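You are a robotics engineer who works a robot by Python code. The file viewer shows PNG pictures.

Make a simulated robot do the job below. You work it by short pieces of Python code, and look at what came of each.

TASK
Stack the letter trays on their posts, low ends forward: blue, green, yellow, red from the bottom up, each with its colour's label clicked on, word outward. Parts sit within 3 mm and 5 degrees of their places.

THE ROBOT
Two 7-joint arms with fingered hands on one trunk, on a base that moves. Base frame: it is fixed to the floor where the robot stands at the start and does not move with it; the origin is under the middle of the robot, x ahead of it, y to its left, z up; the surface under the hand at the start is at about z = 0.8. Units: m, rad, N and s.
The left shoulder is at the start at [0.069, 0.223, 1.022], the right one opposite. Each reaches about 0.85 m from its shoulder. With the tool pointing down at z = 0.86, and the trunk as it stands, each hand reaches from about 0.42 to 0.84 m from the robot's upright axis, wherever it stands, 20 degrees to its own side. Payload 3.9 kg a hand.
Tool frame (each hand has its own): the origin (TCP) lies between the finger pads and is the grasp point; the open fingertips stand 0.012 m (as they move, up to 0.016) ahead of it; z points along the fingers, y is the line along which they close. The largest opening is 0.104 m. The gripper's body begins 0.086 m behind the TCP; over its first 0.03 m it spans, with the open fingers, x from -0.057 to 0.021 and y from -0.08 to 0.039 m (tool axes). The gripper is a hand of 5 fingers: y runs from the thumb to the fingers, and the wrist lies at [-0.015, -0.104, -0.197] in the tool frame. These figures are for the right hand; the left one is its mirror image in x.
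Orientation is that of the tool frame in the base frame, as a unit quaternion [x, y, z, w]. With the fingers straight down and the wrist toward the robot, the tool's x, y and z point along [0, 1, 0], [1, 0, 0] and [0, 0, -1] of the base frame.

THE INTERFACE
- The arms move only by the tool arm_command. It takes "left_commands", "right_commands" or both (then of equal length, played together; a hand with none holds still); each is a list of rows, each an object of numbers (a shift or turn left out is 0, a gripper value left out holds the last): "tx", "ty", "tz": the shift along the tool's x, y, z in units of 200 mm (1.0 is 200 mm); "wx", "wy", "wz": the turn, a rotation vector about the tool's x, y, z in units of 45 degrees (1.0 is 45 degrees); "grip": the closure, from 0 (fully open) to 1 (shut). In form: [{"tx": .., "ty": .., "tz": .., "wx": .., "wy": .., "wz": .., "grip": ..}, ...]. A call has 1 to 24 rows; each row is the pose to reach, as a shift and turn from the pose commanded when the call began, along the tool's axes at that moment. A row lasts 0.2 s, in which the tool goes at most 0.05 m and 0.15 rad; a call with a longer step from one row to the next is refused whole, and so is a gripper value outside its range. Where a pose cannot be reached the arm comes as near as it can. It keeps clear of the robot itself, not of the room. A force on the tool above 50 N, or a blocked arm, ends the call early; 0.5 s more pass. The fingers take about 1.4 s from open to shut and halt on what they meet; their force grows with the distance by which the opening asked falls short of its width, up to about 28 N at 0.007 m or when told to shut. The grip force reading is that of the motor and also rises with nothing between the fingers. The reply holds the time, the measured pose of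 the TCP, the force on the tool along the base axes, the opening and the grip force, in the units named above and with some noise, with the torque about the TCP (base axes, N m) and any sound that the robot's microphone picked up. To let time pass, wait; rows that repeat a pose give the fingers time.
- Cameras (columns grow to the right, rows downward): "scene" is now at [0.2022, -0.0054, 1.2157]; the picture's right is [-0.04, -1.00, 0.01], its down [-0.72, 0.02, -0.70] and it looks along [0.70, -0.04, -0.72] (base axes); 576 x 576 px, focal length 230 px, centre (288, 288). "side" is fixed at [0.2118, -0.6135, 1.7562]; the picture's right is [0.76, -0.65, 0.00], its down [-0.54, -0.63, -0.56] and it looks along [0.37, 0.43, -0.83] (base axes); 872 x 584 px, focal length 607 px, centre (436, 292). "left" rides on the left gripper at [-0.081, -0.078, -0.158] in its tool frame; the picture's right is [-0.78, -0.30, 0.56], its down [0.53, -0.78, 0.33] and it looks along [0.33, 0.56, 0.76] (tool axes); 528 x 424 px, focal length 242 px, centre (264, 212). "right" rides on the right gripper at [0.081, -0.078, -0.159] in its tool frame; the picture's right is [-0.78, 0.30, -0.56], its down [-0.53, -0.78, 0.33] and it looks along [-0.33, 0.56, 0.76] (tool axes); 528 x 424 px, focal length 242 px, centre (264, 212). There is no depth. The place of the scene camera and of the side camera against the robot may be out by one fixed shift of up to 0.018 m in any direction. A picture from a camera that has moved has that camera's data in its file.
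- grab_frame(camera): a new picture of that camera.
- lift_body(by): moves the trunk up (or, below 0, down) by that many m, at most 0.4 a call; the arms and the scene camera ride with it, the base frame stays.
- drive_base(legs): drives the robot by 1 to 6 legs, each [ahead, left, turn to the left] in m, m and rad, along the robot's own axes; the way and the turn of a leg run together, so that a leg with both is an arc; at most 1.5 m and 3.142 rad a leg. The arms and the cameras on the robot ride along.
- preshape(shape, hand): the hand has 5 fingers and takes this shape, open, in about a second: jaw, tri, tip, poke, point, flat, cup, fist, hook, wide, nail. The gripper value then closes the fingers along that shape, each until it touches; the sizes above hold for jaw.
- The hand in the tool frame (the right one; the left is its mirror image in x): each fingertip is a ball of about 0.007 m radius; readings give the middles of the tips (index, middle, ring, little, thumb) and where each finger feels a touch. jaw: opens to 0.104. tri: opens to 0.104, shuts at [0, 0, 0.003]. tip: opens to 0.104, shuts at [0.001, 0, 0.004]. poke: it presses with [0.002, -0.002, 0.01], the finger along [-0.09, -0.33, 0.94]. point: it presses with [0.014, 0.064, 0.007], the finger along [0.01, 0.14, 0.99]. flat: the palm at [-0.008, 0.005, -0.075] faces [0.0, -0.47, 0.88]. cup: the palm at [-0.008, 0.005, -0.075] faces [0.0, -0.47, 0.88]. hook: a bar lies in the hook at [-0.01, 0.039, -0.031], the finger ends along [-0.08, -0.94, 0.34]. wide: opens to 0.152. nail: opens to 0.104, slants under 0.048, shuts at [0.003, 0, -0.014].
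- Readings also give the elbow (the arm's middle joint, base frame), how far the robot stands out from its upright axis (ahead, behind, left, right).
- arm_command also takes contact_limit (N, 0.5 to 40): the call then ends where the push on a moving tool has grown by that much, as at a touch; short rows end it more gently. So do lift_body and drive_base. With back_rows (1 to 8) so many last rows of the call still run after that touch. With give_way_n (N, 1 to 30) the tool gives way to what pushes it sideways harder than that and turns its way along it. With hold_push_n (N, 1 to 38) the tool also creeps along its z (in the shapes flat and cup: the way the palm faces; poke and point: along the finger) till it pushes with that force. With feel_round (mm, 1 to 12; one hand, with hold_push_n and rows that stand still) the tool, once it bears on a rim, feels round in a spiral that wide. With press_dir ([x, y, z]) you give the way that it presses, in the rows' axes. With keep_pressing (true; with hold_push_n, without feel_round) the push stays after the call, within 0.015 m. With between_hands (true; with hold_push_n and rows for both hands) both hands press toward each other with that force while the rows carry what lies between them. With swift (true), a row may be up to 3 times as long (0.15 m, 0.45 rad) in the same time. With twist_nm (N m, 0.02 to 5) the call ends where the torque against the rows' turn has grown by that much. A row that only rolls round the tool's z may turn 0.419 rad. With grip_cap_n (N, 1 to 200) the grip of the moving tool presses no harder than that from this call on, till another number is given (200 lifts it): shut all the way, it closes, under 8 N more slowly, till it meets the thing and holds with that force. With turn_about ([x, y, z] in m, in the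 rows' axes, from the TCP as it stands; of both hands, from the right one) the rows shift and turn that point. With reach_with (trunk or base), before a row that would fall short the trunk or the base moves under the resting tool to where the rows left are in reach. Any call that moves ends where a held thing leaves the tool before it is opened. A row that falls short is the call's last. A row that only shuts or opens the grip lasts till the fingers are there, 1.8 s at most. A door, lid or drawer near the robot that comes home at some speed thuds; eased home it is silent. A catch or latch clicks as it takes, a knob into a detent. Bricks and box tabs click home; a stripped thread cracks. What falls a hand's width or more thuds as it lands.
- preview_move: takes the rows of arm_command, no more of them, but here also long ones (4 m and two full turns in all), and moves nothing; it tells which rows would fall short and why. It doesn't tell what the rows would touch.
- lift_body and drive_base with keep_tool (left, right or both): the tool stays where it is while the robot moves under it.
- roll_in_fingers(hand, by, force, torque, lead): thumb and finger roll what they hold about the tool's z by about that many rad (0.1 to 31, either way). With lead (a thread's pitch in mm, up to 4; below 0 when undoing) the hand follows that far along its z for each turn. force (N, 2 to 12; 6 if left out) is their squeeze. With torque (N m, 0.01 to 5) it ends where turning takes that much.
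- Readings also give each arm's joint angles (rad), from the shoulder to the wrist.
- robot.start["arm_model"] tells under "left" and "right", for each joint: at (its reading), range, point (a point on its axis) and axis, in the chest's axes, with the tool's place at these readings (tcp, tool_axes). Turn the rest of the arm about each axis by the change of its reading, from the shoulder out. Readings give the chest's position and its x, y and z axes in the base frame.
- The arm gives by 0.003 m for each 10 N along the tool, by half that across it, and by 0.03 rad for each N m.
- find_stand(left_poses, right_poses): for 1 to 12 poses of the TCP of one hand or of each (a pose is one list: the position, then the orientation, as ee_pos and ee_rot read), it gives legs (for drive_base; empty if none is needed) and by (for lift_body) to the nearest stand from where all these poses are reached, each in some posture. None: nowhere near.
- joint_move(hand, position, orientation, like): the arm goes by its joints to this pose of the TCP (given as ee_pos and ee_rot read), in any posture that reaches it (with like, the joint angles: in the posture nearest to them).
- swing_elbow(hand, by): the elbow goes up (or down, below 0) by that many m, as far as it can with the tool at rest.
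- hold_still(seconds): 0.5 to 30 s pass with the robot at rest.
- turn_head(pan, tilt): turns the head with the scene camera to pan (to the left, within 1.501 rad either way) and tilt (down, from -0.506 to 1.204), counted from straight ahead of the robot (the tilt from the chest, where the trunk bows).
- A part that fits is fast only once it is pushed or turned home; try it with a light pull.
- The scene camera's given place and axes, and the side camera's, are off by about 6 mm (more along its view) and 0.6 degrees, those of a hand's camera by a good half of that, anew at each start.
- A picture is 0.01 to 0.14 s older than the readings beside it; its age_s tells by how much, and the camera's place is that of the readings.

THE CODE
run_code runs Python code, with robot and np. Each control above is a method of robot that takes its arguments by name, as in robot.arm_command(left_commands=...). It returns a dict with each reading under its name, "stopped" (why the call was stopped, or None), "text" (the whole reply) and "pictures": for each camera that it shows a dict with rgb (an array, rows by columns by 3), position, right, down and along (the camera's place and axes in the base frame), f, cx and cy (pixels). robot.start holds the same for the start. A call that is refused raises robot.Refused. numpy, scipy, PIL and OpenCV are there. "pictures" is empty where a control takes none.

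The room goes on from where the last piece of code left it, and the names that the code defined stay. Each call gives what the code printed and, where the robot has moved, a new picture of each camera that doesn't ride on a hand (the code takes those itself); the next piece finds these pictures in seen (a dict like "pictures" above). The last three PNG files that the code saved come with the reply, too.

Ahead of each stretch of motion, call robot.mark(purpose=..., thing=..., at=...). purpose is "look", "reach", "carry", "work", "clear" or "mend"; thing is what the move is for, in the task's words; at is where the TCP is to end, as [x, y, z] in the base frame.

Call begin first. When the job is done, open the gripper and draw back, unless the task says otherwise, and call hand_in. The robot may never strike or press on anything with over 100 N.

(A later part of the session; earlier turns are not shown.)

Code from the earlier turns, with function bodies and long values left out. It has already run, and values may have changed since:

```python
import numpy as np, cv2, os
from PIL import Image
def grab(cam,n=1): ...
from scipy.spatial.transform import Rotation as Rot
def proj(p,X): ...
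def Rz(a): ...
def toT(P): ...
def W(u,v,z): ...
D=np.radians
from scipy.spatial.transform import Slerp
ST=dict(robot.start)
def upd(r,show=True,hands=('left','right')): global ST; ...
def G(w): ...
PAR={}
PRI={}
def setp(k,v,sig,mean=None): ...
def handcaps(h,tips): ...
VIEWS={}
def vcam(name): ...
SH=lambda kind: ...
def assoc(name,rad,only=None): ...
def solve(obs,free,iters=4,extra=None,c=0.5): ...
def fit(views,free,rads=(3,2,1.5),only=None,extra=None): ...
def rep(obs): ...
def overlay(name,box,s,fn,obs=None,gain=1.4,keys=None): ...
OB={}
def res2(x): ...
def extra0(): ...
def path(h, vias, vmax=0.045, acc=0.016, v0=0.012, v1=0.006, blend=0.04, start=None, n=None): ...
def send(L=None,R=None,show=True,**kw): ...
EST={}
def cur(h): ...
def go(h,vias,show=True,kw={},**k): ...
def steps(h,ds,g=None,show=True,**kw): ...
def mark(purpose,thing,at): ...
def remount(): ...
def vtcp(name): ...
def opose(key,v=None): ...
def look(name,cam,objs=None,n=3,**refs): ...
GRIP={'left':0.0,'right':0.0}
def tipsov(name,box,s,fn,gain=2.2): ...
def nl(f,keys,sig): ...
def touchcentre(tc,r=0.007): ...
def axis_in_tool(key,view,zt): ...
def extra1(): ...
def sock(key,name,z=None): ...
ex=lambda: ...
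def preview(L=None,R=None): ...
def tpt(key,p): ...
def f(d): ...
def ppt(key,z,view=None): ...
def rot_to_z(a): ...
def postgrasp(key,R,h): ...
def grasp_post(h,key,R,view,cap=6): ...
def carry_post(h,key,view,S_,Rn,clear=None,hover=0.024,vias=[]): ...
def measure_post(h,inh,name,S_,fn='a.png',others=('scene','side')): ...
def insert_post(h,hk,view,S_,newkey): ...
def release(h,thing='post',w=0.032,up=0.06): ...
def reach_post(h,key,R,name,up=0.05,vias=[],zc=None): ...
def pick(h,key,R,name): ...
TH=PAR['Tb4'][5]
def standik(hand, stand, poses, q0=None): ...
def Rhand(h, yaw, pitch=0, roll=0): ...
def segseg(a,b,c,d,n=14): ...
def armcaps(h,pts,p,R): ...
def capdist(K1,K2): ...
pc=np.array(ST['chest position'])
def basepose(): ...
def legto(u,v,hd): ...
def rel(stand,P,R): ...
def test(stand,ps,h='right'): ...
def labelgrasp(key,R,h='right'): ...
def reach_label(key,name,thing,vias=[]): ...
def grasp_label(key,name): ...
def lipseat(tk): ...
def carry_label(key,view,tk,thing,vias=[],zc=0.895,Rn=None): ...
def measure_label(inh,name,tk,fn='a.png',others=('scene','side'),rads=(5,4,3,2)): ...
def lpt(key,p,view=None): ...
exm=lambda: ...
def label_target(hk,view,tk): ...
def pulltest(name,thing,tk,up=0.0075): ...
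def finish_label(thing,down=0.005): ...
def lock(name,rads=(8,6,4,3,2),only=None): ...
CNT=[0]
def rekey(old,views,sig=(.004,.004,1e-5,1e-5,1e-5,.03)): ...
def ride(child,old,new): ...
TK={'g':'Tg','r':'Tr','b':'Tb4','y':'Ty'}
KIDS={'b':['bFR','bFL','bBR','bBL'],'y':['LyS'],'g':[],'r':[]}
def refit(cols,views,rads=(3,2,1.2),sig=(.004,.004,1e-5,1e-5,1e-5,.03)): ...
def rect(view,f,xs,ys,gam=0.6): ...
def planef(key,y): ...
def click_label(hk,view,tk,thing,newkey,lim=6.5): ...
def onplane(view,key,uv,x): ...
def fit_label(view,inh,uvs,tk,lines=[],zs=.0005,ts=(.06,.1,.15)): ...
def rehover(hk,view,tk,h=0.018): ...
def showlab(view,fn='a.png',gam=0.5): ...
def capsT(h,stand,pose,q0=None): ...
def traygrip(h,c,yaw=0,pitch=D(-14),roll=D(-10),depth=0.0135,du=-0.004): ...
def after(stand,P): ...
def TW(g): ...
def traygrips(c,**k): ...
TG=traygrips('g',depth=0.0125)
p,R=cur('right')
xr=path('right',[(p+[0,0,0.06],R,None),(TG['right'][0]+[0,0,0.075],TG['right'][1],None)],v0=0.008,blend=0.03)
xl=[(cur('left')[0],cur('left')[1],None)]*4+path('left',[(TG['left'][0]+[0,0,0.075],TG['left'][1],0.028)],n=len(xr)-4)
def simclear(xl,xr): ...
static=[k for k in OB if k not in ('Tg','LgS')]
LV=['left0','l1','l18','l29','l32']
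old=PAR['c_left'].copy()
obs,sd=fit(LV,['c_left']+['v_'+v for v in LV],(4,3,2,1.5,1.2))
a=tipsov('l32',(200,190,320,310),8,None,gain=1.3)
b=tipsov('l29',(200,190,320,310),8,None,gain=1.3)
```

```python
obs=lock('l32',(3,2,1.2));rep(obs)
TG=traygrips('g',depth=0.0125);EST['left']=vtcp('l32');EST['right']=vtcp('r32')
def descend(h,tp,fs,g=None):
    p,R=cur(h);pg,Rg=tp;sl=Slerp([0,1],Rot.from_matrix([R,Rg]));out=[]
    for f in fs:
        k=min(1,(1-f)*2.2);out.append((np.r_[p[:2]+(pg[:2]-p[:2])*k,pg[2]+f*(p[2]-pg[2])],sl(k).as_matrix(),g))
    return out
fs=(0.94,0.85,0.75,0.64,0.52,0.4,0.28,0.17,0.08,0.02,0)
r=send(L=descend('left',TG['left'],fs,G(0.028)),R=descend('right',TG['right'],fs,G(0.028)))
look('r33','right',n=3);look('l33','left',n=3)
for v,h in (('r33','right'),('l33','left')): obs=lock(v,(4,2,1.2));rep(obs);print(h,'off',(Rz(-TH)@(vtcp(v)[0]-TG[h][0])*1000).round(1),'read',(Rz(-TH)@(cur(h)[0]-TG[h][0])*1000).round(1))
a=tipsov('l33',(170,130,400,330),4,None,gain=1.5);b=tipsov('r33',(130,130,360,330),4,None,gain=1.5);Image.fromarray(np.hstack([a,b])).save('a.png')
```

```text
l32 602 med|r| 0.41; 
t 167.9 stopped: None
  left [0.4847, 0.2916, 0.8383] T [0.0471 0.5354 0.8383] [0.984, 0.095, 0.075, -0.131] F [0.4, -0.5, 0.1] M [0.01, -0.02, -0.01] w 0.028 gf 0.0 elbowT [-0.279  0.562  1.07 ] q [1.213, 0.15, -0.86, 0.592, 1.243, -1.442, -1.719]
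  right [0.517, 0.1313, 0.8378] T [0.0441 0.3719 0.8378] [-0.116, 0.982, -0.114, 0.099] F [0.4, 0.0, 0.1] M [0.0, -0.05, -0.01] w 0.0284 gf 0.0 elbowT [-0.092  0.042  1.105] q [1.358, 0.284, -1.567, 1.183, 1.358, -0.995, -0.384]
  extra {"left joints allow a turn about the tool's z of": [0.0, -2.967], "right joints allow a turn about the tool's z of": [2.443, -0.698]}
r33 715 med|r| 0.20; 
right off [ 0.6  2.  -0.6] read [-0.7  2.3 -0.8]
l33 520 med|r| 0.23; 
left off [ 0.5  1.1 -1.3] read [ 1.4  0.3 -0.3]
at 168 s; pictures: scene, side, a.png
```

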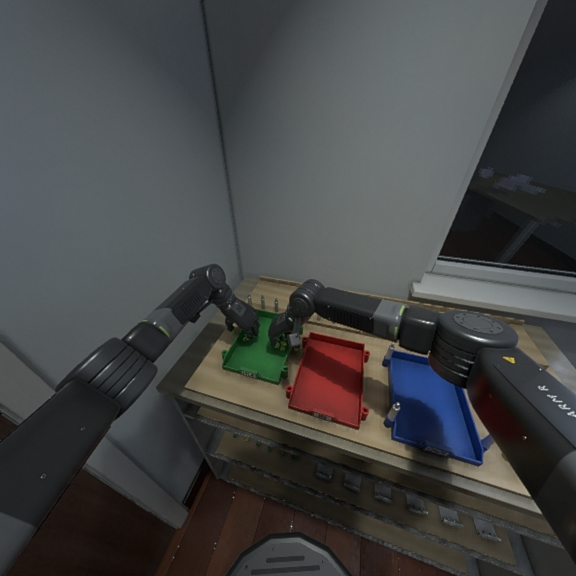

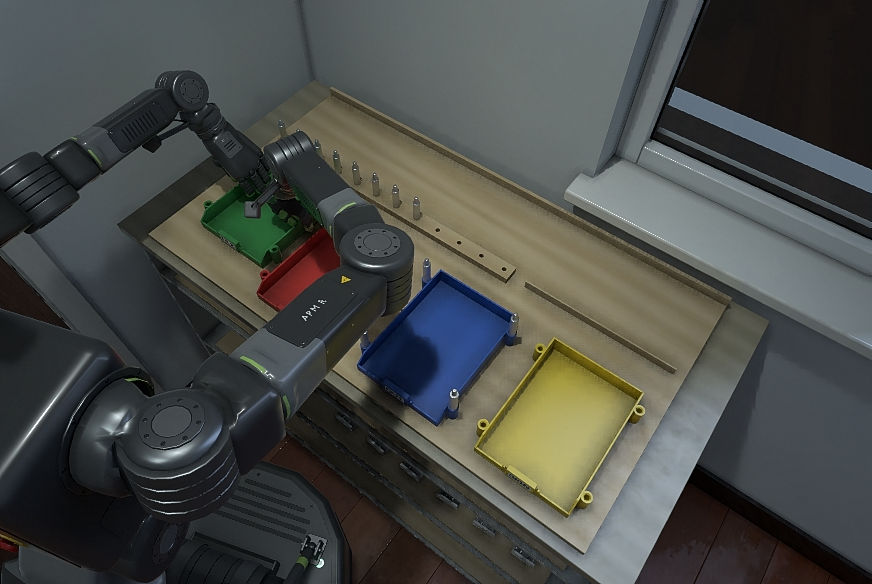

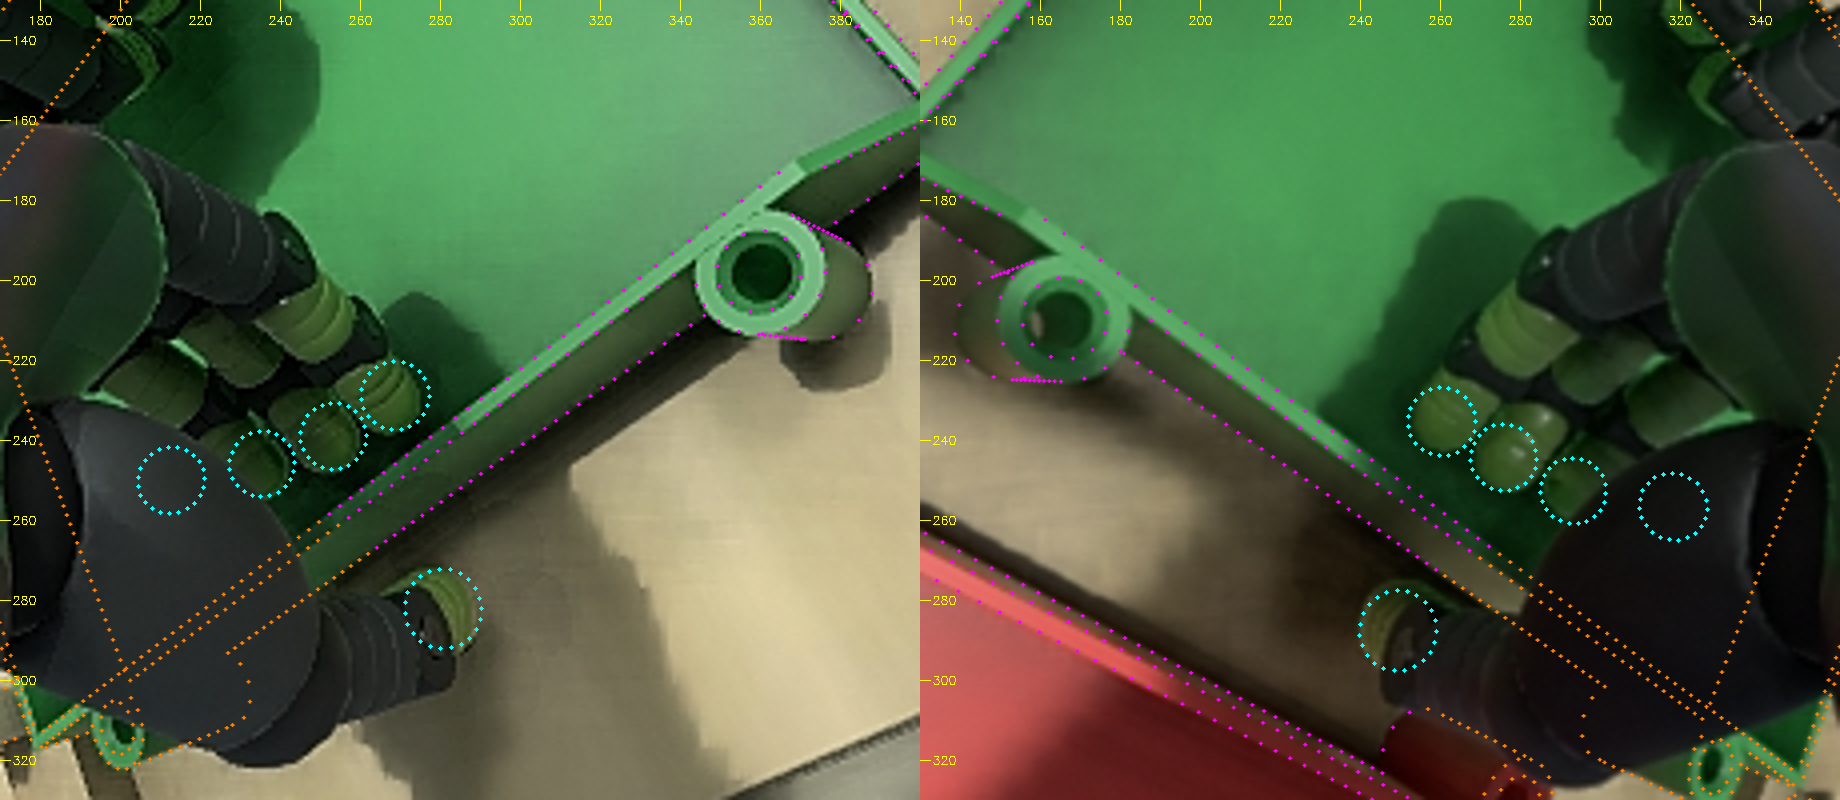

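```python
def both(ds,g=None,**kw):
    (pl,Rl),(pr,Rr)=cur('left'),cur('right')
    return send(L=[(pl+np.array(d,float),Rl,g) for d in ds],R=[(pr+np.array(d,float),Rr,g) for d in ds],**kw)
r=both([(0,0,0)],1.0,grip_cap_n=10);print(r['left_fingertips'],r['right_fingertips'])
look('r34','right',n=3);look('l34','left',n=3);look('side34','side',n=3);look('scene34','scene',n=3)
static=[k for k in OB if k not in (TK['g'],'LgS')]
for v in ('r34','scene34'): obs=lock(v,(3,2,1.2),only=static);rep(obs)
refit('g',['r34','l34','side34','scene34'],sig=(.004,.004,.001,.01,.01,.03))
a=tipsov('l34',(170,130,400,330),4,None,gain=1.5);b=tipsov('r34',(130,130,360,330),4,None,gain=1.5);Image.fromarray(np.hstack([a,b])).save('a.png')
```

```text
t 169.8 stopped: None
  left [0.4848, 0.2911, 0.8379] T [0.0471 0.5349 0.8379] [0.984, 0.093, 0.074, -0.129] F [0.3, -2.4, 0.1] M [-0.07, 0.01, -0.05] w 0.0 gf 9.8 elbowT [-0.277  0.559  1.072] q [1.215, 0.147, -0.859, 0.583, 1.244, -1.445, -1.728]
  right [0.5173, 0.1323, 0.8386] T [0.0446 0.3728 0.8386] [-0.116, 0.982, -0.114, 0.099] F [-0.6, 3.3, -0.6] M [0.02, 0.01, 0.1] w 0.0 gf 9.6 elbowT [-0.092  0.042  1.105] q [1.358, 0.284, -1.567, 1.183, 1.36, -0.995, -0.387]
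  extra {'left_mean force': [0.51, -0.82, -0.15], 'left_touch': [[-0.0058, 0.0012, 0.0046], [0.0103, 0.0005, 0.005], [0.0282, -0.0019, 0.0016], None, [-0.0001, -0.0047, 0.0015]], 'right_mean force': [-0.07, 0.86, 0.15], 'right_touch': [[0.0053, 0.0024, 0.005], [-0.0105, 0.0007, 0.0058], [-0.0271, -0.0011, 0.0017], None, [-0.0003, -0.0024, 0.0006]], "left joints allow a turn about the tool's z of": [0.0, -2.967], "right joints allow a turn about the tool's z of": [2.443, -0.698]}
[[-0.0064, 0.005, 0.0042], [0.0105, 0.005, 0.0037], [0.0282, 0.0035, 0.0017], [0.0425, 0.0025, -0.0124], [0.0004, -0.0092, 0.002]] [[0.0055, 0.0061, 0.0046], [-0.011, 0.006, 0.0038], [-0.0278, 0.0045, 0.001], [-0.043, 0.0016, -0.0125], [-0.0009, -0.0084, 0.0032]]
r34 365 med|r| 0.19; 
scene34 622 med|r| 0.28; 
r34 598 med|r| 0.23; l34 415 med|r| 0.32; side34 1359 med|r| 0.13; scene34 794 med|r| 0.30; 
g moved [-0.5  1.   0.4 16.7  6.5 -2.3] sd [0.1 0.1 0.1 0.8 1.  0.5]
at 170 s; pictures: scene, side, a.png
```

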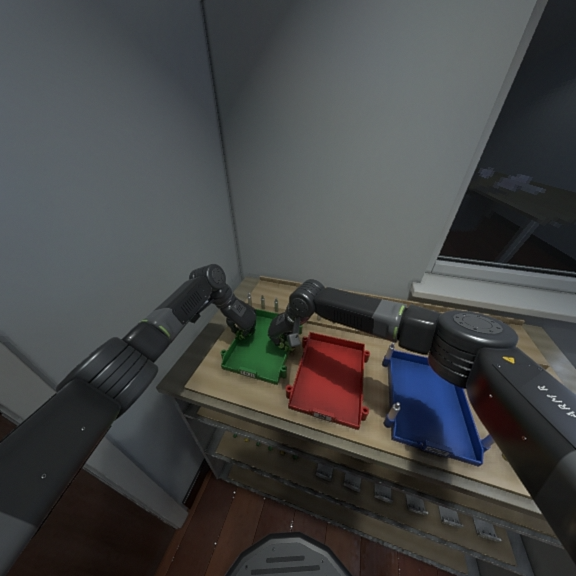

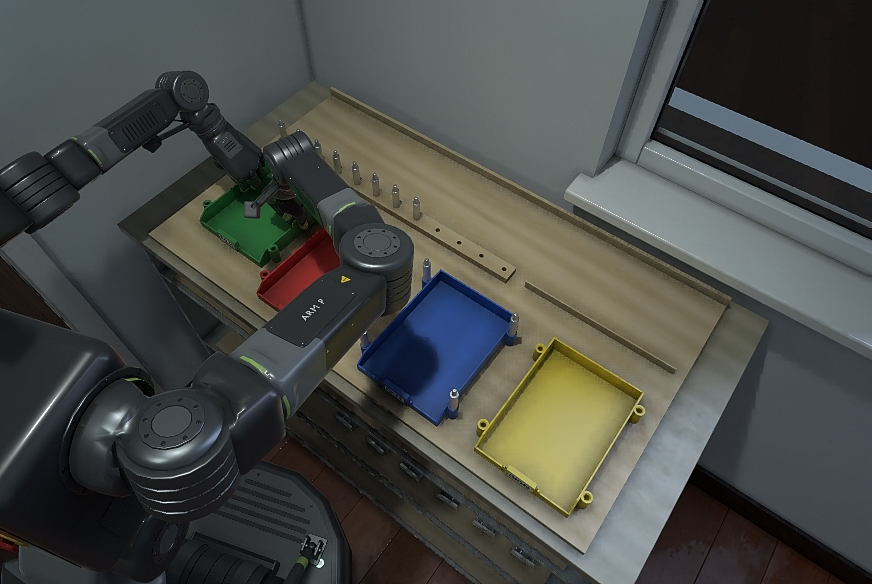

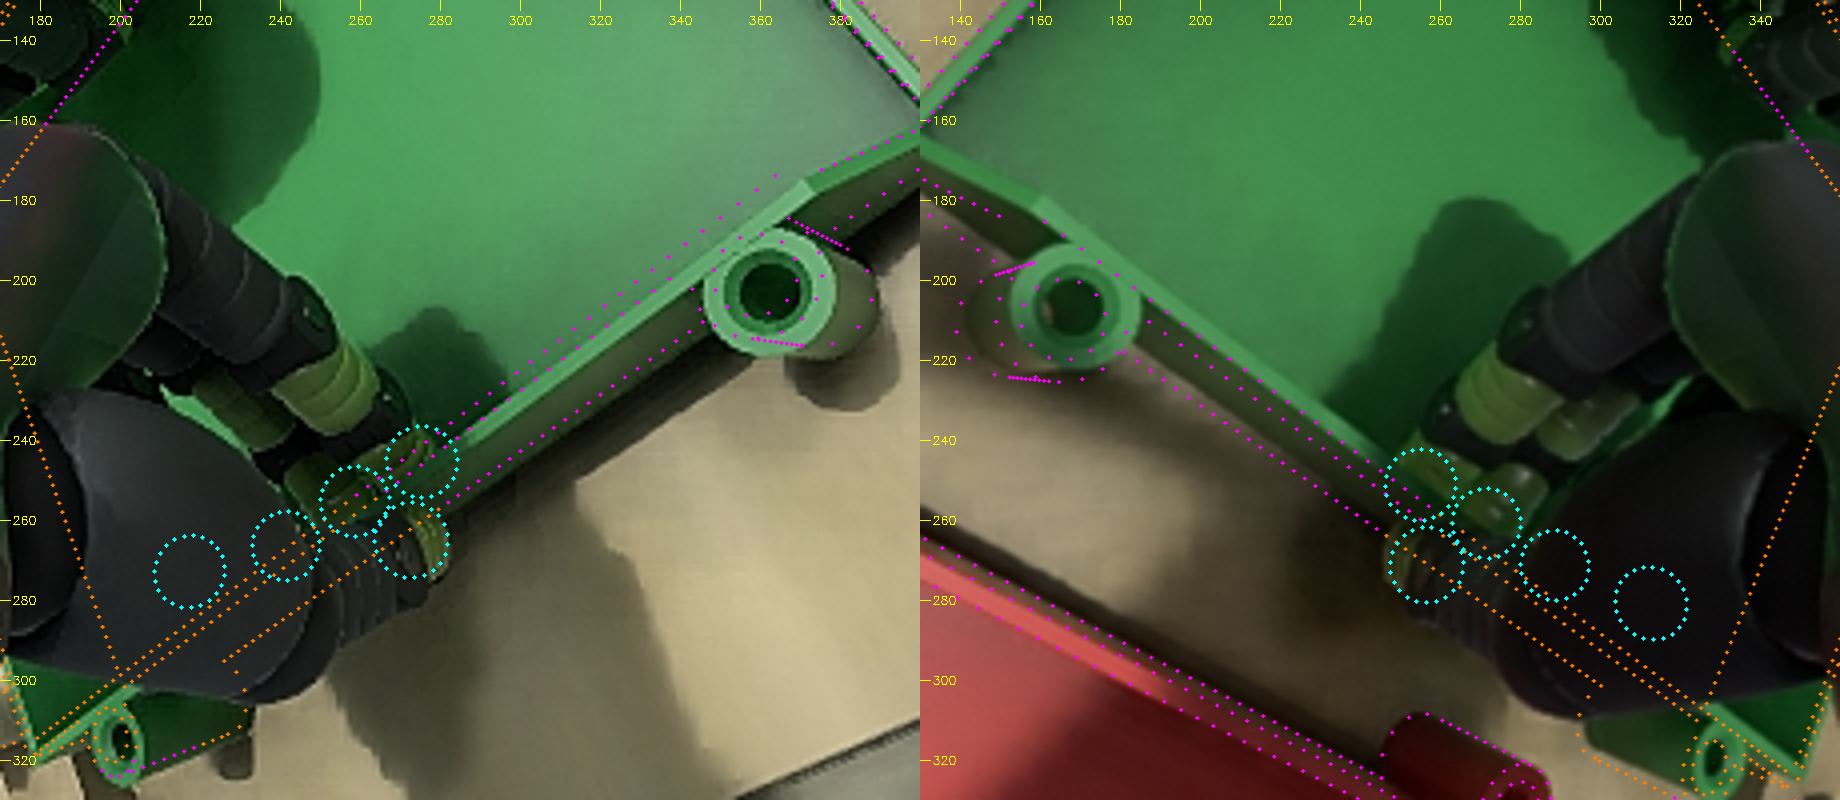

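```python
def score(views,keys,rad=1.2):
    obs=sum([assoc(v,rad,keys) for v in views],[]);solve(obs,[keys[0]],1) if False else None
    s=0
    for o in obs:
        if len(o['w'])==0: continue
        t,R,F=opose(o['key'],VIEWS[o['view']]);X=t+(o['P0']+o['A']@PAR[SH(o['kind'])])@R.T;r=((proj(vcam(o['view']),X)-o['m'])*o['n']).sum(1);s+=(o['w']*np.exp(-(r/0.6)**2)).sum()
    return s
def multifit(key,views,starts,rads=(2.5,1.8,1.2),extra=None):
    q0=PAR[key].copy();best=None;log=[]
    for d in starts:
        PAR[key]=q0+np.array(d);fit(views,[key],rads,only=[key],extra=extra);s=score(views,[key]);log.append(round(s))
        if best is None or s>best[0]: best=(s,PAR[key].copy())
    PAR[key]=best[1];print('scores',log);return best
k=TK['g'];PAR[k]=PRI[k][0].copy()
vs=['r34','l34','side34','scene34']
for v in ('r34','l34'): PAR['v_'+v]=PRI['v_'+v][0].copy()
PAR['v_l34']=PRI['v_l34'][0]+(PAR['v_l33']-PRI['v_l33'][0])*0.7;lock('r34',(3,2,1.2),only=static)
ev=Rz(TH)[:,1]
multifit(k,vs,[np.r_[ev*a,0,0,b] for a in (0.001,0.002,0.003) for b in (-0.012,0)])
only=[kk for kk in OB if kk!='LgS']
obs,sd=fit(vs,[k,'v_r34','v_l34','v_scene34'],(1.5,1.2),only=only);rep(obs);print((PAR[k]-PRI[k][0])*1000)
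a=tipsov('l34',(170,130,400,330),4,None,gain=1.5);b=tipsov('r34',(130,130,360,330),4,None,gain=1.5);Image.fromarray(np.hstack([a,b])).save('a.png')
```

```text
scores [630, 476, 630, 629, 630, 629]
r34 674 med|r| 0.19; l34 485 med|r| 0.23; side34 1372 med|r| 0.13; scene34 787 med|r| 0.26; 
[-0.5561  2.8206  0.2873  0.0834 -0.211  -2.9303]
at 170 s; pictures: a.png
```

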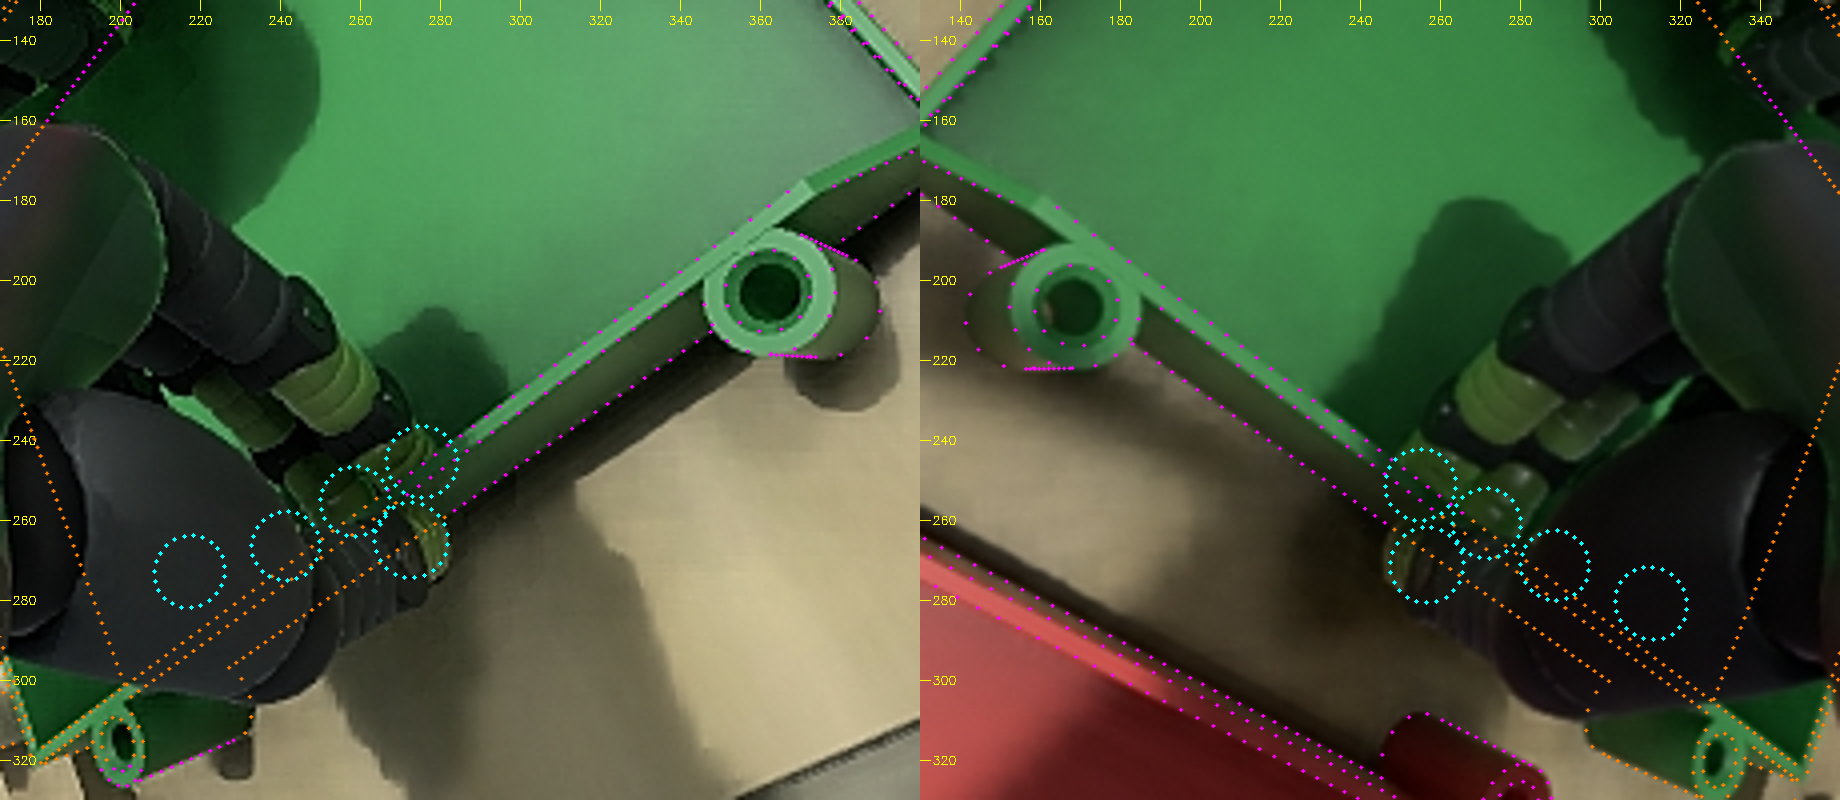

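```python
def seatlabel(lk,tk):
    PAR[lk][:3]=lipseat(tk);PAR[lk][3:]=PAR[tk][3:]
seatlabel('LgS',TK['g'])
def holdrel(c,vl,vr):
    t,R,_=opose(TK[c]);out={}
    for h,v in (('left',vl),('right',vr)):
        p,Rh=vtcp(v);out[h]=(R.T@(p-t),R.T@Rh)
    return out
HR=holdrel('g','l34','r34');print(HR['left'][0],HR['right'][0])
def held(h,c,yaw=0): return (*(np.array(c)+Rz(yaw)@HR[h][0]),Rz(yaw)@HR[h][1])
res=[]
for u in (-.5,-.48,-.46):
  for v in (.06,.1,.14,.18):
    for hd in (-.15,0,.1):
      for yw in (30,45,60):
        st=(u,v,hd,0);Rl=Rhand('left',D(yw))
        Q,m,pts=standik('right',st,[held('right',(-.002,0,z)) for z in (.8927,.93)]);Q2,m2,pts2=standik('left',st,[held('left',(-.002,0,z)) for z in (.8927,.93)])
        ps=[(.2,.5707,.86,Rl),(.2,.5707,.93,Rl),(.2,.415,.86,Rl)]+[(a,b,z,Rl) for a,b in ((-.087,-.092),(-.087,.092),(.083,-.092),(.083,.092)) for z in (.958,1.01)]
        Q3,m3,pts3=standik('left',st,ps)
        res.append((round(min(m.min(),m2.min(),m3.min()),2),st,yw,m.min().round(2),m2.min().round(2),m3.round(2),pts3[:,:,1].max().round(3)))
res.sort(key=lambda a:-a[0])
for a in res[:25]: print(*a)
```

```text
[-0.0046  0.0805  0.0226] [-0.0043 -0.0828  0.0238]
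0.29 (-0.48, 0.14, -0.15, 0) 30 0.74 0.82 [0.42 0.58 0.98 0.34 0.34 0.33 0.33 0.29 0.29 0.86 0.81] 0.636
0.27 (-0.46, 0.14, -0.15, 0) 30 0.75 0.79 [0.67 0.77 1.11 0.33 0.33 0.27 0.27 0.32 0.32 0.83 0.79] 0.636
0.21 (-0.46, 0.18, -0.15, 0) 45 0.73 0.72 [0.57 0.69 1.01 0.28 0.28 0.37 0.37 0.21 0.21 0.8  0.8 ] 0.655
0.16 (-0.46, 0.18, -0.15, 0) 30 0.73 0.72 [0.84 0.93 1.16 0.21 0.21 0.37 0.37 0.16 0.16 0.77 0.77] 0.649
0.13 (-0.48, 0.18, -0.15, 0) 45 0.71 0.7 [0.13 0.45 0.86 0.29 0.29 0.43 0.43 0.16 0.16 0.78 0.78] 0.655
0.12 (-0.48, 0.18, -0.15, 0) 30 0.71 0.7 [0.66 0.77 1.03 0.22 0.22 0.42 0.42 0.12 0.12 0.75 0.75] 0.636
0.12 (-0.46, 0.14, -0.15, 0) 45 0.75 0.79 [0.12 0.45 0.95 0.4  0.4  0.28 0.28 0.36 0.36 0.89 0.88] 0.655
0.1 (-0.46, 0.14, 0, 0) 30 0.69 0.65 [0.1  0.44 0.89 0.18 0.18 0.38 0.38 0.1  0.1  0.68 0.68] 0.636
0.06 (-0.5, 0.18, -0.15, 0) 30 0.7 0.69 [0.4  0.56 0.89 0.23 0.23 0.48 0.48 0.06 0.06 0.73 0.72] 0.636
-0.07 (-0.46, 0.18, -0.15, 0) 60 0.73 0.72 [-0.07  0.18  0.81  0.33  0.33  0.41  0.41  0.21  0.21  0.81  0.81] 0.669
-0.08 (-0.5, 0.14, -0.15, 0) 30 0.72 0.8 [-0.08  0.19  0.83  0.35  0.35  0.39  0.39  0.25  0.25  0.84  0.83] 0.636
-0.08 (-0.48, 0.1, -0.15, 0) 30 0.76 0.78 [-0.08  0.09  0.9   0.46  0.46  0.24  0.24  0.43  0.43  0.86  0.82] 0.636
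-0.15 (-0.48, 0.14, -0.15, 0) 45 0.74 0.82 [-0.15 -0.06  0.79  0.41  0.41  0.34  0.34  0.33  0.33  0.89  0.89] 0.651
-0.16 (-0.46, 0.1, 0, 0) 30 0.67 0.76 [-0.16 -0.08  0.81  0.3   0.3   0.29  0.29  0.24  0.24  0.8   0.79] 0.631
-0.18 (-0.46, 0.1, -0.15, 0) 45 0.77 0.7 [-0.18 -0.1   0.86  0.52  0.52  0.21  0.21  0.49  0.49  0.83  0.83] 0.648
-0.19 (-0.5, 0.18, -0.15, 0) 45 0.7 0.69 [-0.19 -0.07  0.68  0.3   0.3   0.49  0.49  0.1   0.1   0.75  0.75] 0.651
-0.2 (-0.48, 0.14, 0, 0) 30 0.76 0.62 [-0.2  -0.08  0.72  0.19  0.19  0.44  0.44  0.05  0.05  0.66  0.66] 0.631
-0.24 (-0.46, 0.18, 0, 0) 45 0.71 0.53 [-0.07  0.16  0.76  0.13  0.13  0.49  0.49 -0.24 -0.23  0.6   0.59] 0.655
-0.25 (-0.48, 0.18, -0.15, 0) 60 0.71 0.7 [-0.25 -0.16  0.61  0.34  0.34  0.48  0.48  0.15  0.15  0.78  0.78] 0.659
-0.26 (-0.46, 0.14, 0, 0) 45 0.69 0.65 [-0.26 -0.17  0.68  0.25  0.25  0.4   0.4   0.13  0.13  0.71  0.71] 0.644
-0.28 (-0.46, 0.14, -0.15, 0) 60 0.75 0.79 [-0.28 -0.19  0.72  0.45  0.45  0.33  0.33  0.37  0.37  0.92  0.92] 0.656
-0.32 (-0.5, 0.1, -0.15, 0) 30 0.74 0.82 [-0.32 -0.15  0.74  0.47  0.47  0.3   0.31  0.4   0.4   0.9   0.84] 0.625
-0.33 (-0.5, 0.14, -0.15, 0) 45 0.72 0.8 [-0.33 -0.24  0.58  0.42  0.42  0.41  0.41  0.29  0.28  0.86  0.86] 0.639
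-0.35 (-0.48, 0.1, 0, 0) 30 0.76 0.74 [-0.35 -0.26  0.62  0.31  0.31  0.36  0.36  0.21  0.21  0.77  0.77] 0.618
-0.38 (-0.48, 0.1, -0.15, 0) 45 0.76 0.78 [-0.38 -0.28  0.68  0.53  0.53  0.27  0.27  0.46  0.46  0.91  0.9 ] 0.635
at 170 s; pictures: none, as the robot has not moved
```

```python
res=[];YW=(-30,-15,0,15,30,45,60,75)
def bestyaw(h,st,P,yws=YW):
    Q,m,pts=standik(h,st,[(*P,Rhand(h,D(y))) for y in yws]);i=m.argmax();return m[i],yws[i],pts[i]
for u in (-.5,-.48):
  for v in (.04,.08,.12):
    for hd in (-.3,-.15,0):
        st=(u,v,hd,0)
        Q,m,pts=standik('right',st,[held('right',(-.002,0,z)) for z in (.8927,.93)]);Q2,m2,pts2=standik('left',st,[held('left',(-.002,0,z)) for z in (.8927,.93)])
        o=[bestyaw('left',st,P) for P in [(.2,.5707,.86),(.2,.415,.86)]+[(a,b,.98) for a,b in ((-.087,-.092),(-.087,.092),(.083,-.092),(.083,.092))]]
        cy=np.array([0,-.24,.8142]);my=[standik(h,st,[traygrip(h,cy),traygrip(h,cy+[0,0,.19])])[1].min().round(2) for h in ('left','right')]
        res.append((round(min(m.min(),m2.min(),min(a[0] for a in o)),2),st,m.min().round(2),m2.min().round(2),[(float(round(a[0],2)),a[1]) for a in o],o[0][2][:,1].max().round(3),'yellow',my))
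res.sort(key=lambda a:-a[0])
for a in res: print(*a)
```

```text
0.46 (-0.5, 0.08, -0.15, 0) 0.75 0.82 [(0.63, -30), (1.02, -15), (0.66, 75), (0.46, 75), (0.5, 45), (0.96, 60)] 0.548 yellow [np.float64(0.19), np.float64(0.48)]
0.4 (-0.48, 0.12, -0.15, 0) 0.75 0.82 [(0.94, -30), (1.16, 0), (0.54, 75), (0.44, 75), (0.4, 60), (0.94, 60)] 0.564 yellow [np.float64(0.05), np.float64(0.45)]
0.39 (-0.48, 0.08, -0.15, 0) 0.76 0.75 [(0.81, -30), (1.11, 0), (0.66, 75), (0.39, -30), (0.53, 60), (0.97, 60)] 0.548 yellow [np.float64(0.23), np.float64(0.49)]
0.38 (-0.5, 0.12, -0.3, 0) 0.71 0.75 [(0.99, -30), (1.16, 0), (0.72, 75), (0.38, 75), (0.61, 60), (0.96, 60)] 0.565 yellow [np.float64(0.27), np.float64(0.41)]
0.38 (-0.48, 0.12, -0.3, 0) 0.72 0.68 [(1.11, -30), (1.17, 15), (0.72, 75), (0.38, -30), (0.64, 60), (0.94, 75)] 0.577 yellow [np.float64(0.3), np.float64(0.43)]
0.37 (-0.5, 0.04, -0.15, 0) 0.77 0.77 [(0.37, -30), (0.95, -15), (0.72, 75), (0.42, 75), (0.62, 45), (0.96, 60)] 0.548 yellow [np.float64(0.35), np.float64(0.52)]
0.36 (-0.5, 0.12, -0.15, 0) 0.73 0.82 [(0.78, -30), (1.05, -15), (0.54, 75), (0.51, 75), (0.36, 45), (0.92, 45)] 0.55 yellow [np.float64(-0.04), np.float64(0.44)]
0.35 (-0.48, 0.04, -0.15, 0) 0.78 0.69 [(0.64, -30), (1.09, -15), (0.65, 75), (0.35, 75), (0.65, 60), (0.94, 60)] 0.548 yellow [np.float64(0.37), np.float64(0.53)]
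0.33 (-0.5, 0.08, -0.3, 0) 0.72 0.68 [(0.87, -30), (1.16, 0), (0.69, 75), (0.33, -30), (0.73, 60), (0.91, 60)] 0.548 yellow [np.float64(0.43), np.float64(0.46)]
0.31 (-0.48, 0.08, 0, 0) 0.76 0.79 [(0.5, -30), (0.93, -15), (0.49, 75), (0.51, 75), (0.31, 45), (0.83, 45)] 0.548 yellow [np.float64(-0.04), np.float64(0.5)]
0.3 (-0.5, 0.04, -0.3, 0) 0.64 0.63 [(0.7, -30), (1.14, -15), (0.58, 75), (0.3, 75), (0.85, 60), (0.9, 75)] 0.548 yellow [np.float64(0.57), np.float64(0.5)]
0.28 (-0.48, 0.08, -0.3, 0) 0.74 0.61 [(1.0, -30), (1.18, 15), (0.62, 75), (0.28, -30), (0.76, 60), (0.93, 75)] 0.551 yellow [np.float64(0.45), np.float64(0.47)]
0.23 (-0.48, 0.04, -0.3, 0) 0.69 0.55 [(0.86, -30), (1.15, 0), (0.52, 75), (0.23, 75), (0.88, 60), (0.91, 75)] 0.548 yellow [np.float64(0.58), np.float64(0.51)]
0.16 (-0.48, 0.12, 0, 0) 0.76 0.68 [(0.68, -30), (0.97, -15), (0.37, 75), (0.57, 75), (0.16, 45), (0.73, 45)] 0.548 yellow [np.float64(-2.28), np.float64(0.46)]
0.1 (-0.5, 0.12, 0, 0) 0.76 0.66 [(0.41, -30), (0.82, -15), (0.36, 75), (0.64, 75), (0.1, 45), (0.69, 45)] 0.548 yellow [np.float64(-2.16), np.float64(0.45)]
-0.02 (-0.48, 0.04, 0, 0) 0.77 0.81 [(-0.02, -30), (0.87, -15), (0.61, 75), (0.48, 75), (0.44, 45), (0.93, 45)] 0.547 yellow [np.float64(0.16), np.float64(0.54)]
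-0.06 (-0.5, 0.08, 0, 0) 0.77 0.77 [(-0.06, -30), (0.77, -15), (0.48, 75), (0.59, 75), (0.26, 45), (0.8, 45)] 0.546 yellow [np.float64(-0.52), np.float64(0.49)]
-0.23 (-0.5, 0.04, 0, 0) 0.79 0.81 [(-0.23, -30), (0.69, -15), (0.6, 75), (0.55, 75), (0.4, 45), (0.89, 45)] 0.537 yellow [np.float64(0.12), np.float64(0.53)]
at 170 s; pictures: none, as the robot has not moved
```

```python
SC=(-.495,.05,-.2,0)
def traypath(start,vias,**k):
    # start: (t,R) of the tray; hand rows follow rigidly from cur()
    t,R=start;x=path('left',[(a,b,None) for a,b in vias],start=(t,R),**k);out={}
    for h in ('left','right'):
        p,Rh=cur(h);a,B=R.T@(p-t),R.T@Rh;out[h]=[(tp+Rp_@a,Rp_@B,None) for tp,Rp_,_ in x]
    return out['left'],out['right'],x
EST['left']=vtcp('l34');EST['right']=vtcp('r34')
t,R,_=opose(TK['g']);tb,Rb_,_=opose(TK['b'])
pC,RC=rel(SC,np.r_[toT(tb)[:2],0.937],Rz(PAR[TK['b']][5]-TH))
print(toT(t),toT(pC))
f=0.55;pm=np.r_[t[:2]+(pC-t)[:2]*f,0.937];Rm=Slerp([0,1],Rot.from_matrix([R,RC]))(f).as_matrix()
xl,xr,xt=traypath((t,R),[(np.r_[t[:2],0.91],R),(pm,Rm)],vmax=0.03,v0=0.004,acc=0.012,blend=0.04)
print(len(xl),preview(L=[a[:2] for a in xl],R=[a[:2] for a in xr])[:100]);print(simclear(xl,xr).T);print(np.array([toT(a[0]) for a in xt]).T)
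```

```text
[0.05   0.4552 0.8145] [-0.0527  0.4203  0.937 ]
9 every row is in reach
left fingertips at the last pose, as now bent (base frame): [[0.408, 0.244, 0.
[[0.042 0.042 0.042 0.042 0.042 0.042 0.042 0.042 0.042]
 [0.52  0.56  0.6   0.62  0.61  0.66  0.71  0.73  0.74 ]
 [0.68  0.69  0.69  0.7   0.73  0.75  0.77  0.78  0.79 ]
 [0.574 0.58  0.586 0.593 0.611 0.642 0.661 0.673 0.679]]
[[ 0.05    0.05    0.05    0.0494  0.0404  0.0253  0.0108  0.0001 -0.0065]
 [ 0.4552  0.4552  0.4552  0.455   0.4519  0.4468  0.4419  0.4382  0.436 ]
 [ 0.8214  0.8346  0.8541  0.8799  0.9056  0.9208  0.9287  0.9339  0.937 ]]
at 170 s; pictures: scene, side
```

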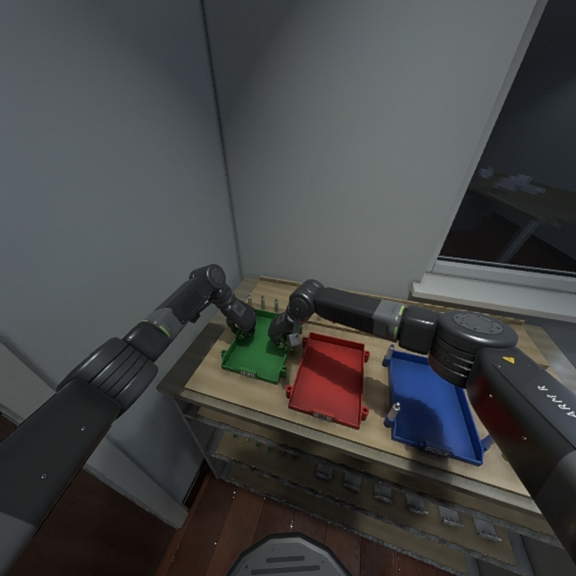

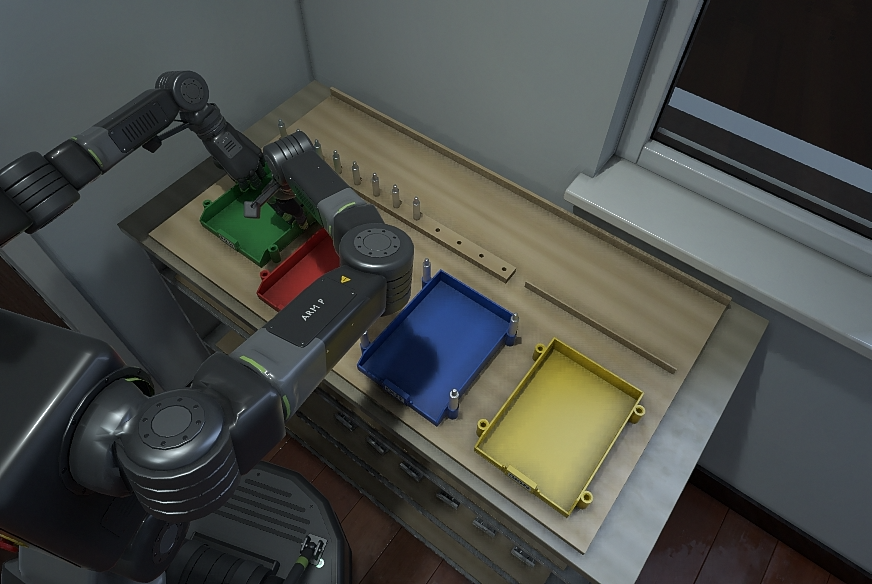

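```python
EST['left']=vtcp('l34');EST['right']=vtcp('r34')
mark('carry','green tray',tb+[0,0,0.0785]+Rb_@HR['right'][0])
xl,xr,xt=traypath((t,R),[(np.r_[t[:2],0.915],R),(np.r_[(t+Rz(TH)@[-0.005,-0.03,0])[:2],0.937],R)],vmax=0.03,v0=0.003,acc=0.011,blend=0.04)
r=send(L=xl,R=xr)
def trayfromhands(pl,pr):
    # rigid estimate of tray pose from both hand poses
    Rs=Rot.from_matrix([pl[1]@HR['left'][1].T,pr[1]@HR['right'][1].T]).mean().as_matrix()
    return ((pl[0]-Rs@HR['left'][0])+(pr[0]-Rs@HR['right'][0]))/2,Rs
def setpose(key,t,Ro,sig):
    z=Ro[:,2];Rt=rot_to_z(z).T;yw=Rt.T@Ro;rv=Rot.from_matrix(Rt).as_rotvec();setp(key,list(t)+[rv[0],rv[1],np.arctan2(yw[1,0],yw[0,0])],sig)
t1,R1=trayfromhands(cur('left'),cur('right'));print(toT(t1),R1[:,2])
a=np.clip(grab('left',1)['rgb'],0,255);b=np.clip(grab('right',1)['rgb'],0,255);Image.fromarray(np.hstack([a,b]).astype(np.uint8)).save('a.png')
```

```text
t 172.1 stopped: None
  left [0.4876, 0.2607, 0.9609] T [0.0433 0.5046 0.9609] [0.985, 0.092, 0.075, -0.128] F [1.0, -5.2, -1.3] M [-0.05, -0.02, -0.03] w 0.0 gf 10.1 elbowT [-0.276  0.581  1.106] q [1.337, 0.199, -0.86, 0.855, 1.307, -1.637, -1.463]
  right [0.5189, 0.0993, 0.9607] T [0.0391 0.3403 0.9607] [-0.115, 0.982, -0.111, 0.099] F [-2.6, 6.5, -1.6] M [0.02, 0.02, 0.1] w 0.0 gf 9.7 elbowT [-0.08  -0.001  1.165] q [1.545, 0.422, -1.487, 1.401, 1.464, -1.187, -0.323]
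  extra {'left_touch': [[-0.0065, 0.0012, 0.0059], [0.0106, 0.0002, 0.0049], [0.0265, -0.0009, 0.0019], None, [0.0003, -0.0032, 0.0004]], 'right_touch': [[0.005, 0.0022, 0.0056], [-0.0108, 0.0009, 0.0058], [-0.0276, -0.0005, 0.0018], None, [-0.0002, -0.0023, 0.0011]], "left joints allow a turn about the tool's z of": [0.349, -2.967], "right joints allow a turn about the tool's z of": [2.967, -1.222]}
[0.0457 0.4236 0.9376] [-0.0001 -0.002   1.    ]
at 172 s; pictures: scene, side, a.png
```

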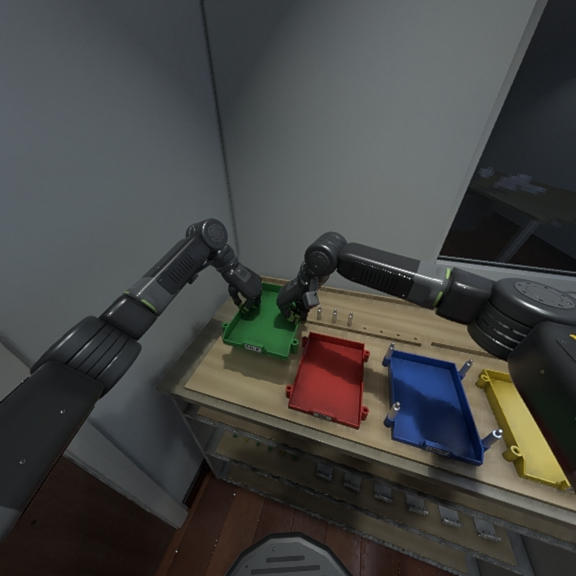

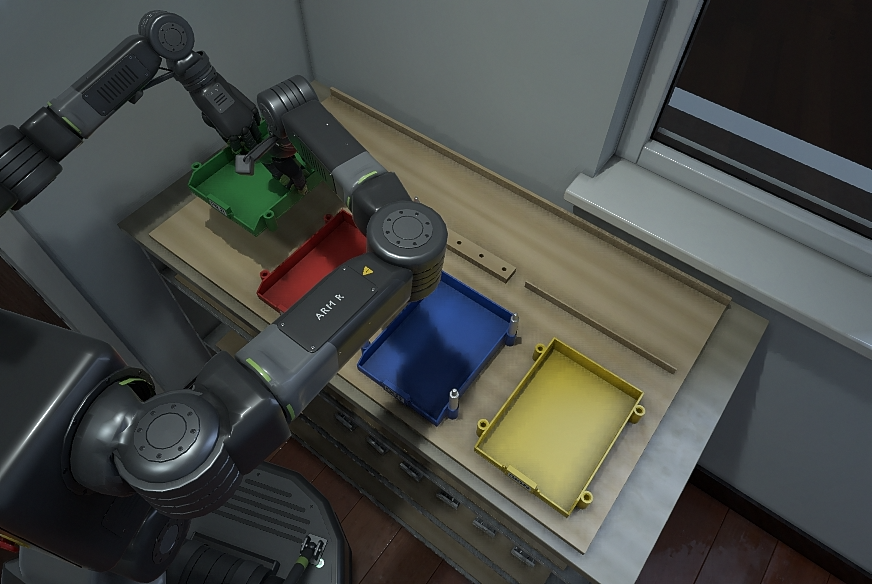

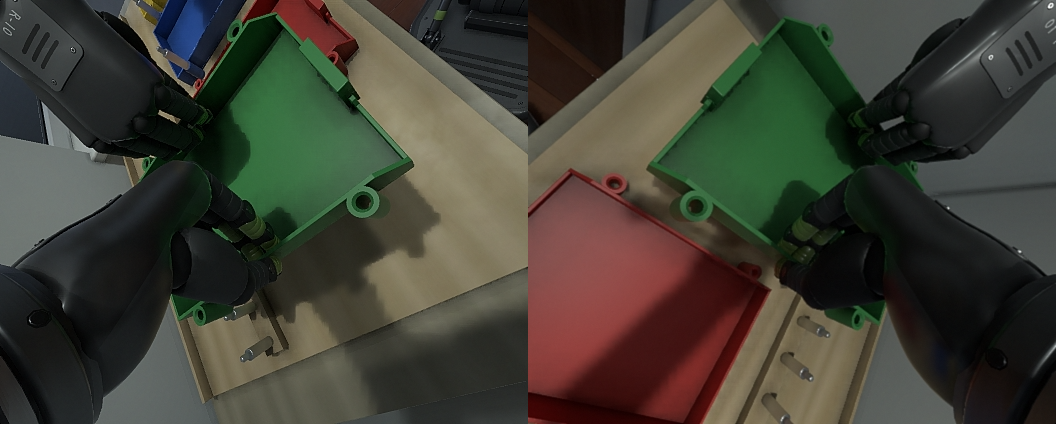

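```python
print(legto(*SC[:3]))
r=upd(robot.drive_base(legs=[legto(*SC[:3])]));EST.clear()
b,h0=basepose();print(toT(np.r_[b,0]),h0-TH)
def measure_tray(c,n,starts=None,sig=(.003,.003,.002,.02,.02,.02),lockr=(5,3,2,1.2)):
    old=TK[c];CNT[0]+=1;k=old.split('#')[0]+'#%d'%CNT[0];OB.pop(old);TK[c]=k;OB[k]='tray';lk='L'+c+'S'
    setpose(k,*trayfromhands(cur('left'),cur('right')),sig);seatlabel(lk,k)
    vs=['l'+n,'r'+n,'side'+n,'scene'+n]
    for v,cam in zip(vs,('left','right','side','scene')): look(v,cam,n=3)
    static=[kk for kk in OB if kk not in (k,lk)]
    for v in (vs[0],vs[1],vs[3]): lock(v,lockr,only=static)
    setpose(k,*trayfromhands(vtcp(vs[0]),vtcp(vs[1])),sig);seatlabel(lk,k)
    eu,ev=Rz(PAR[k][5])[:,0],Rz(PAR[k][5])[:,1]
    multifit(k,vs,starts or [np.zeros(6),np.r_[ev*.0012,0,0,0],np.r_[-ev*.0012,0,0,0],np.r_[0,0,0,ev[:2]*.015,0],np.r_[0,0,0,-ev[:2]*.015,0]])
    seatlabel(lk,k);obs,sd=fit(vs,[k,'v_'+vs[0],'v_'+vs[1],'v_'+vs[3]],(1.5,1.2),only=static+[k]);rep(obs);seatlabel(lk,k)
    t,R,_=opose(k);print('tray T',toT(t),'yaw',PAR[k][5]-TH,'up',Rz(-TH)@R[:,2],'vs hands',((PAR[k]-PRI[k][0])*1000).round(1),'sd',(sd[k]*1000).round(1))
    return k,vs
k,vs=measure_tray('g','35')
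Image.fromarray(np.hstack([overlay(vs[0],(0,0,528,424),2,None),overlay(vs[1],(0,0,528,424),2,None)])).save('a.png')
```

```text
[-0.005096333420759301, -0.16204071731285585, -0.5378336158305349]
t 174.6 stopped: None
  left [0.6681, -0.1789, 0.961] T [0.1247 0.0364 0.961 ] [0.975, -0.163, 0.106, -0.104] F [-1.3, -5.2, -1.2] M [-0.02, 0.04, -0.06] w 0.0 gf 10.3 elbowT [-0.116  0.256  1.107] q [1.337, 0.199, -0.86, 0.855, 1.307, -1.637, -1.463]
  right [0.6168, -0.3353, 0.9617] T [ 0.0409 -0.1052  0.9617] [0.141, 0.979, -0.133, 0.068] F [1.2, 5.8, -1.3] M [0.02, 0.02, 0.13] w 0.0005 gf 10.6 elbowT [-0.232 -0.343  1.164] q [1.545, 0.422, -1.487, 1.4, 1.464, -1.189, -0.323]
  extra {'left_touch': [[-0.0073, 0.0007, 0.0059], [0.0113, 0.0003, 0.0043], [0.0272, -0.0013, 0.002], None, [0.0, -0.0039, 0.0015]], 'right_touch': [[0.0065, 0.0022, 0.0049], [-0.0105, 0.0011, 0.0045], [-0.0285, -0.001, 0.0026], None, [-0.0004, -0.002, 0.001]]}
[-0.4922  0.0492  0.    ] -0.18138259130168988
scores [719, 719, 719, 709, 719]
l35 953 med|r| 0.26; r35 1075 med|r| 0.18; side35 1226 med|r| 0.13; scene35 1272 med|r| 0.29; 
tray T [ 0.0867 -0.0361  0.9375] yaw -0.5293509734257312 up [-0.0082  0.0011  1.    ] vs hands [ 0.  -0.  -0.5 -2.3 -5.8  0.3] sd [0.1 0.1 0.1 0.6 0.7 0.3]
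at 175 s; pictures: scene, side
```

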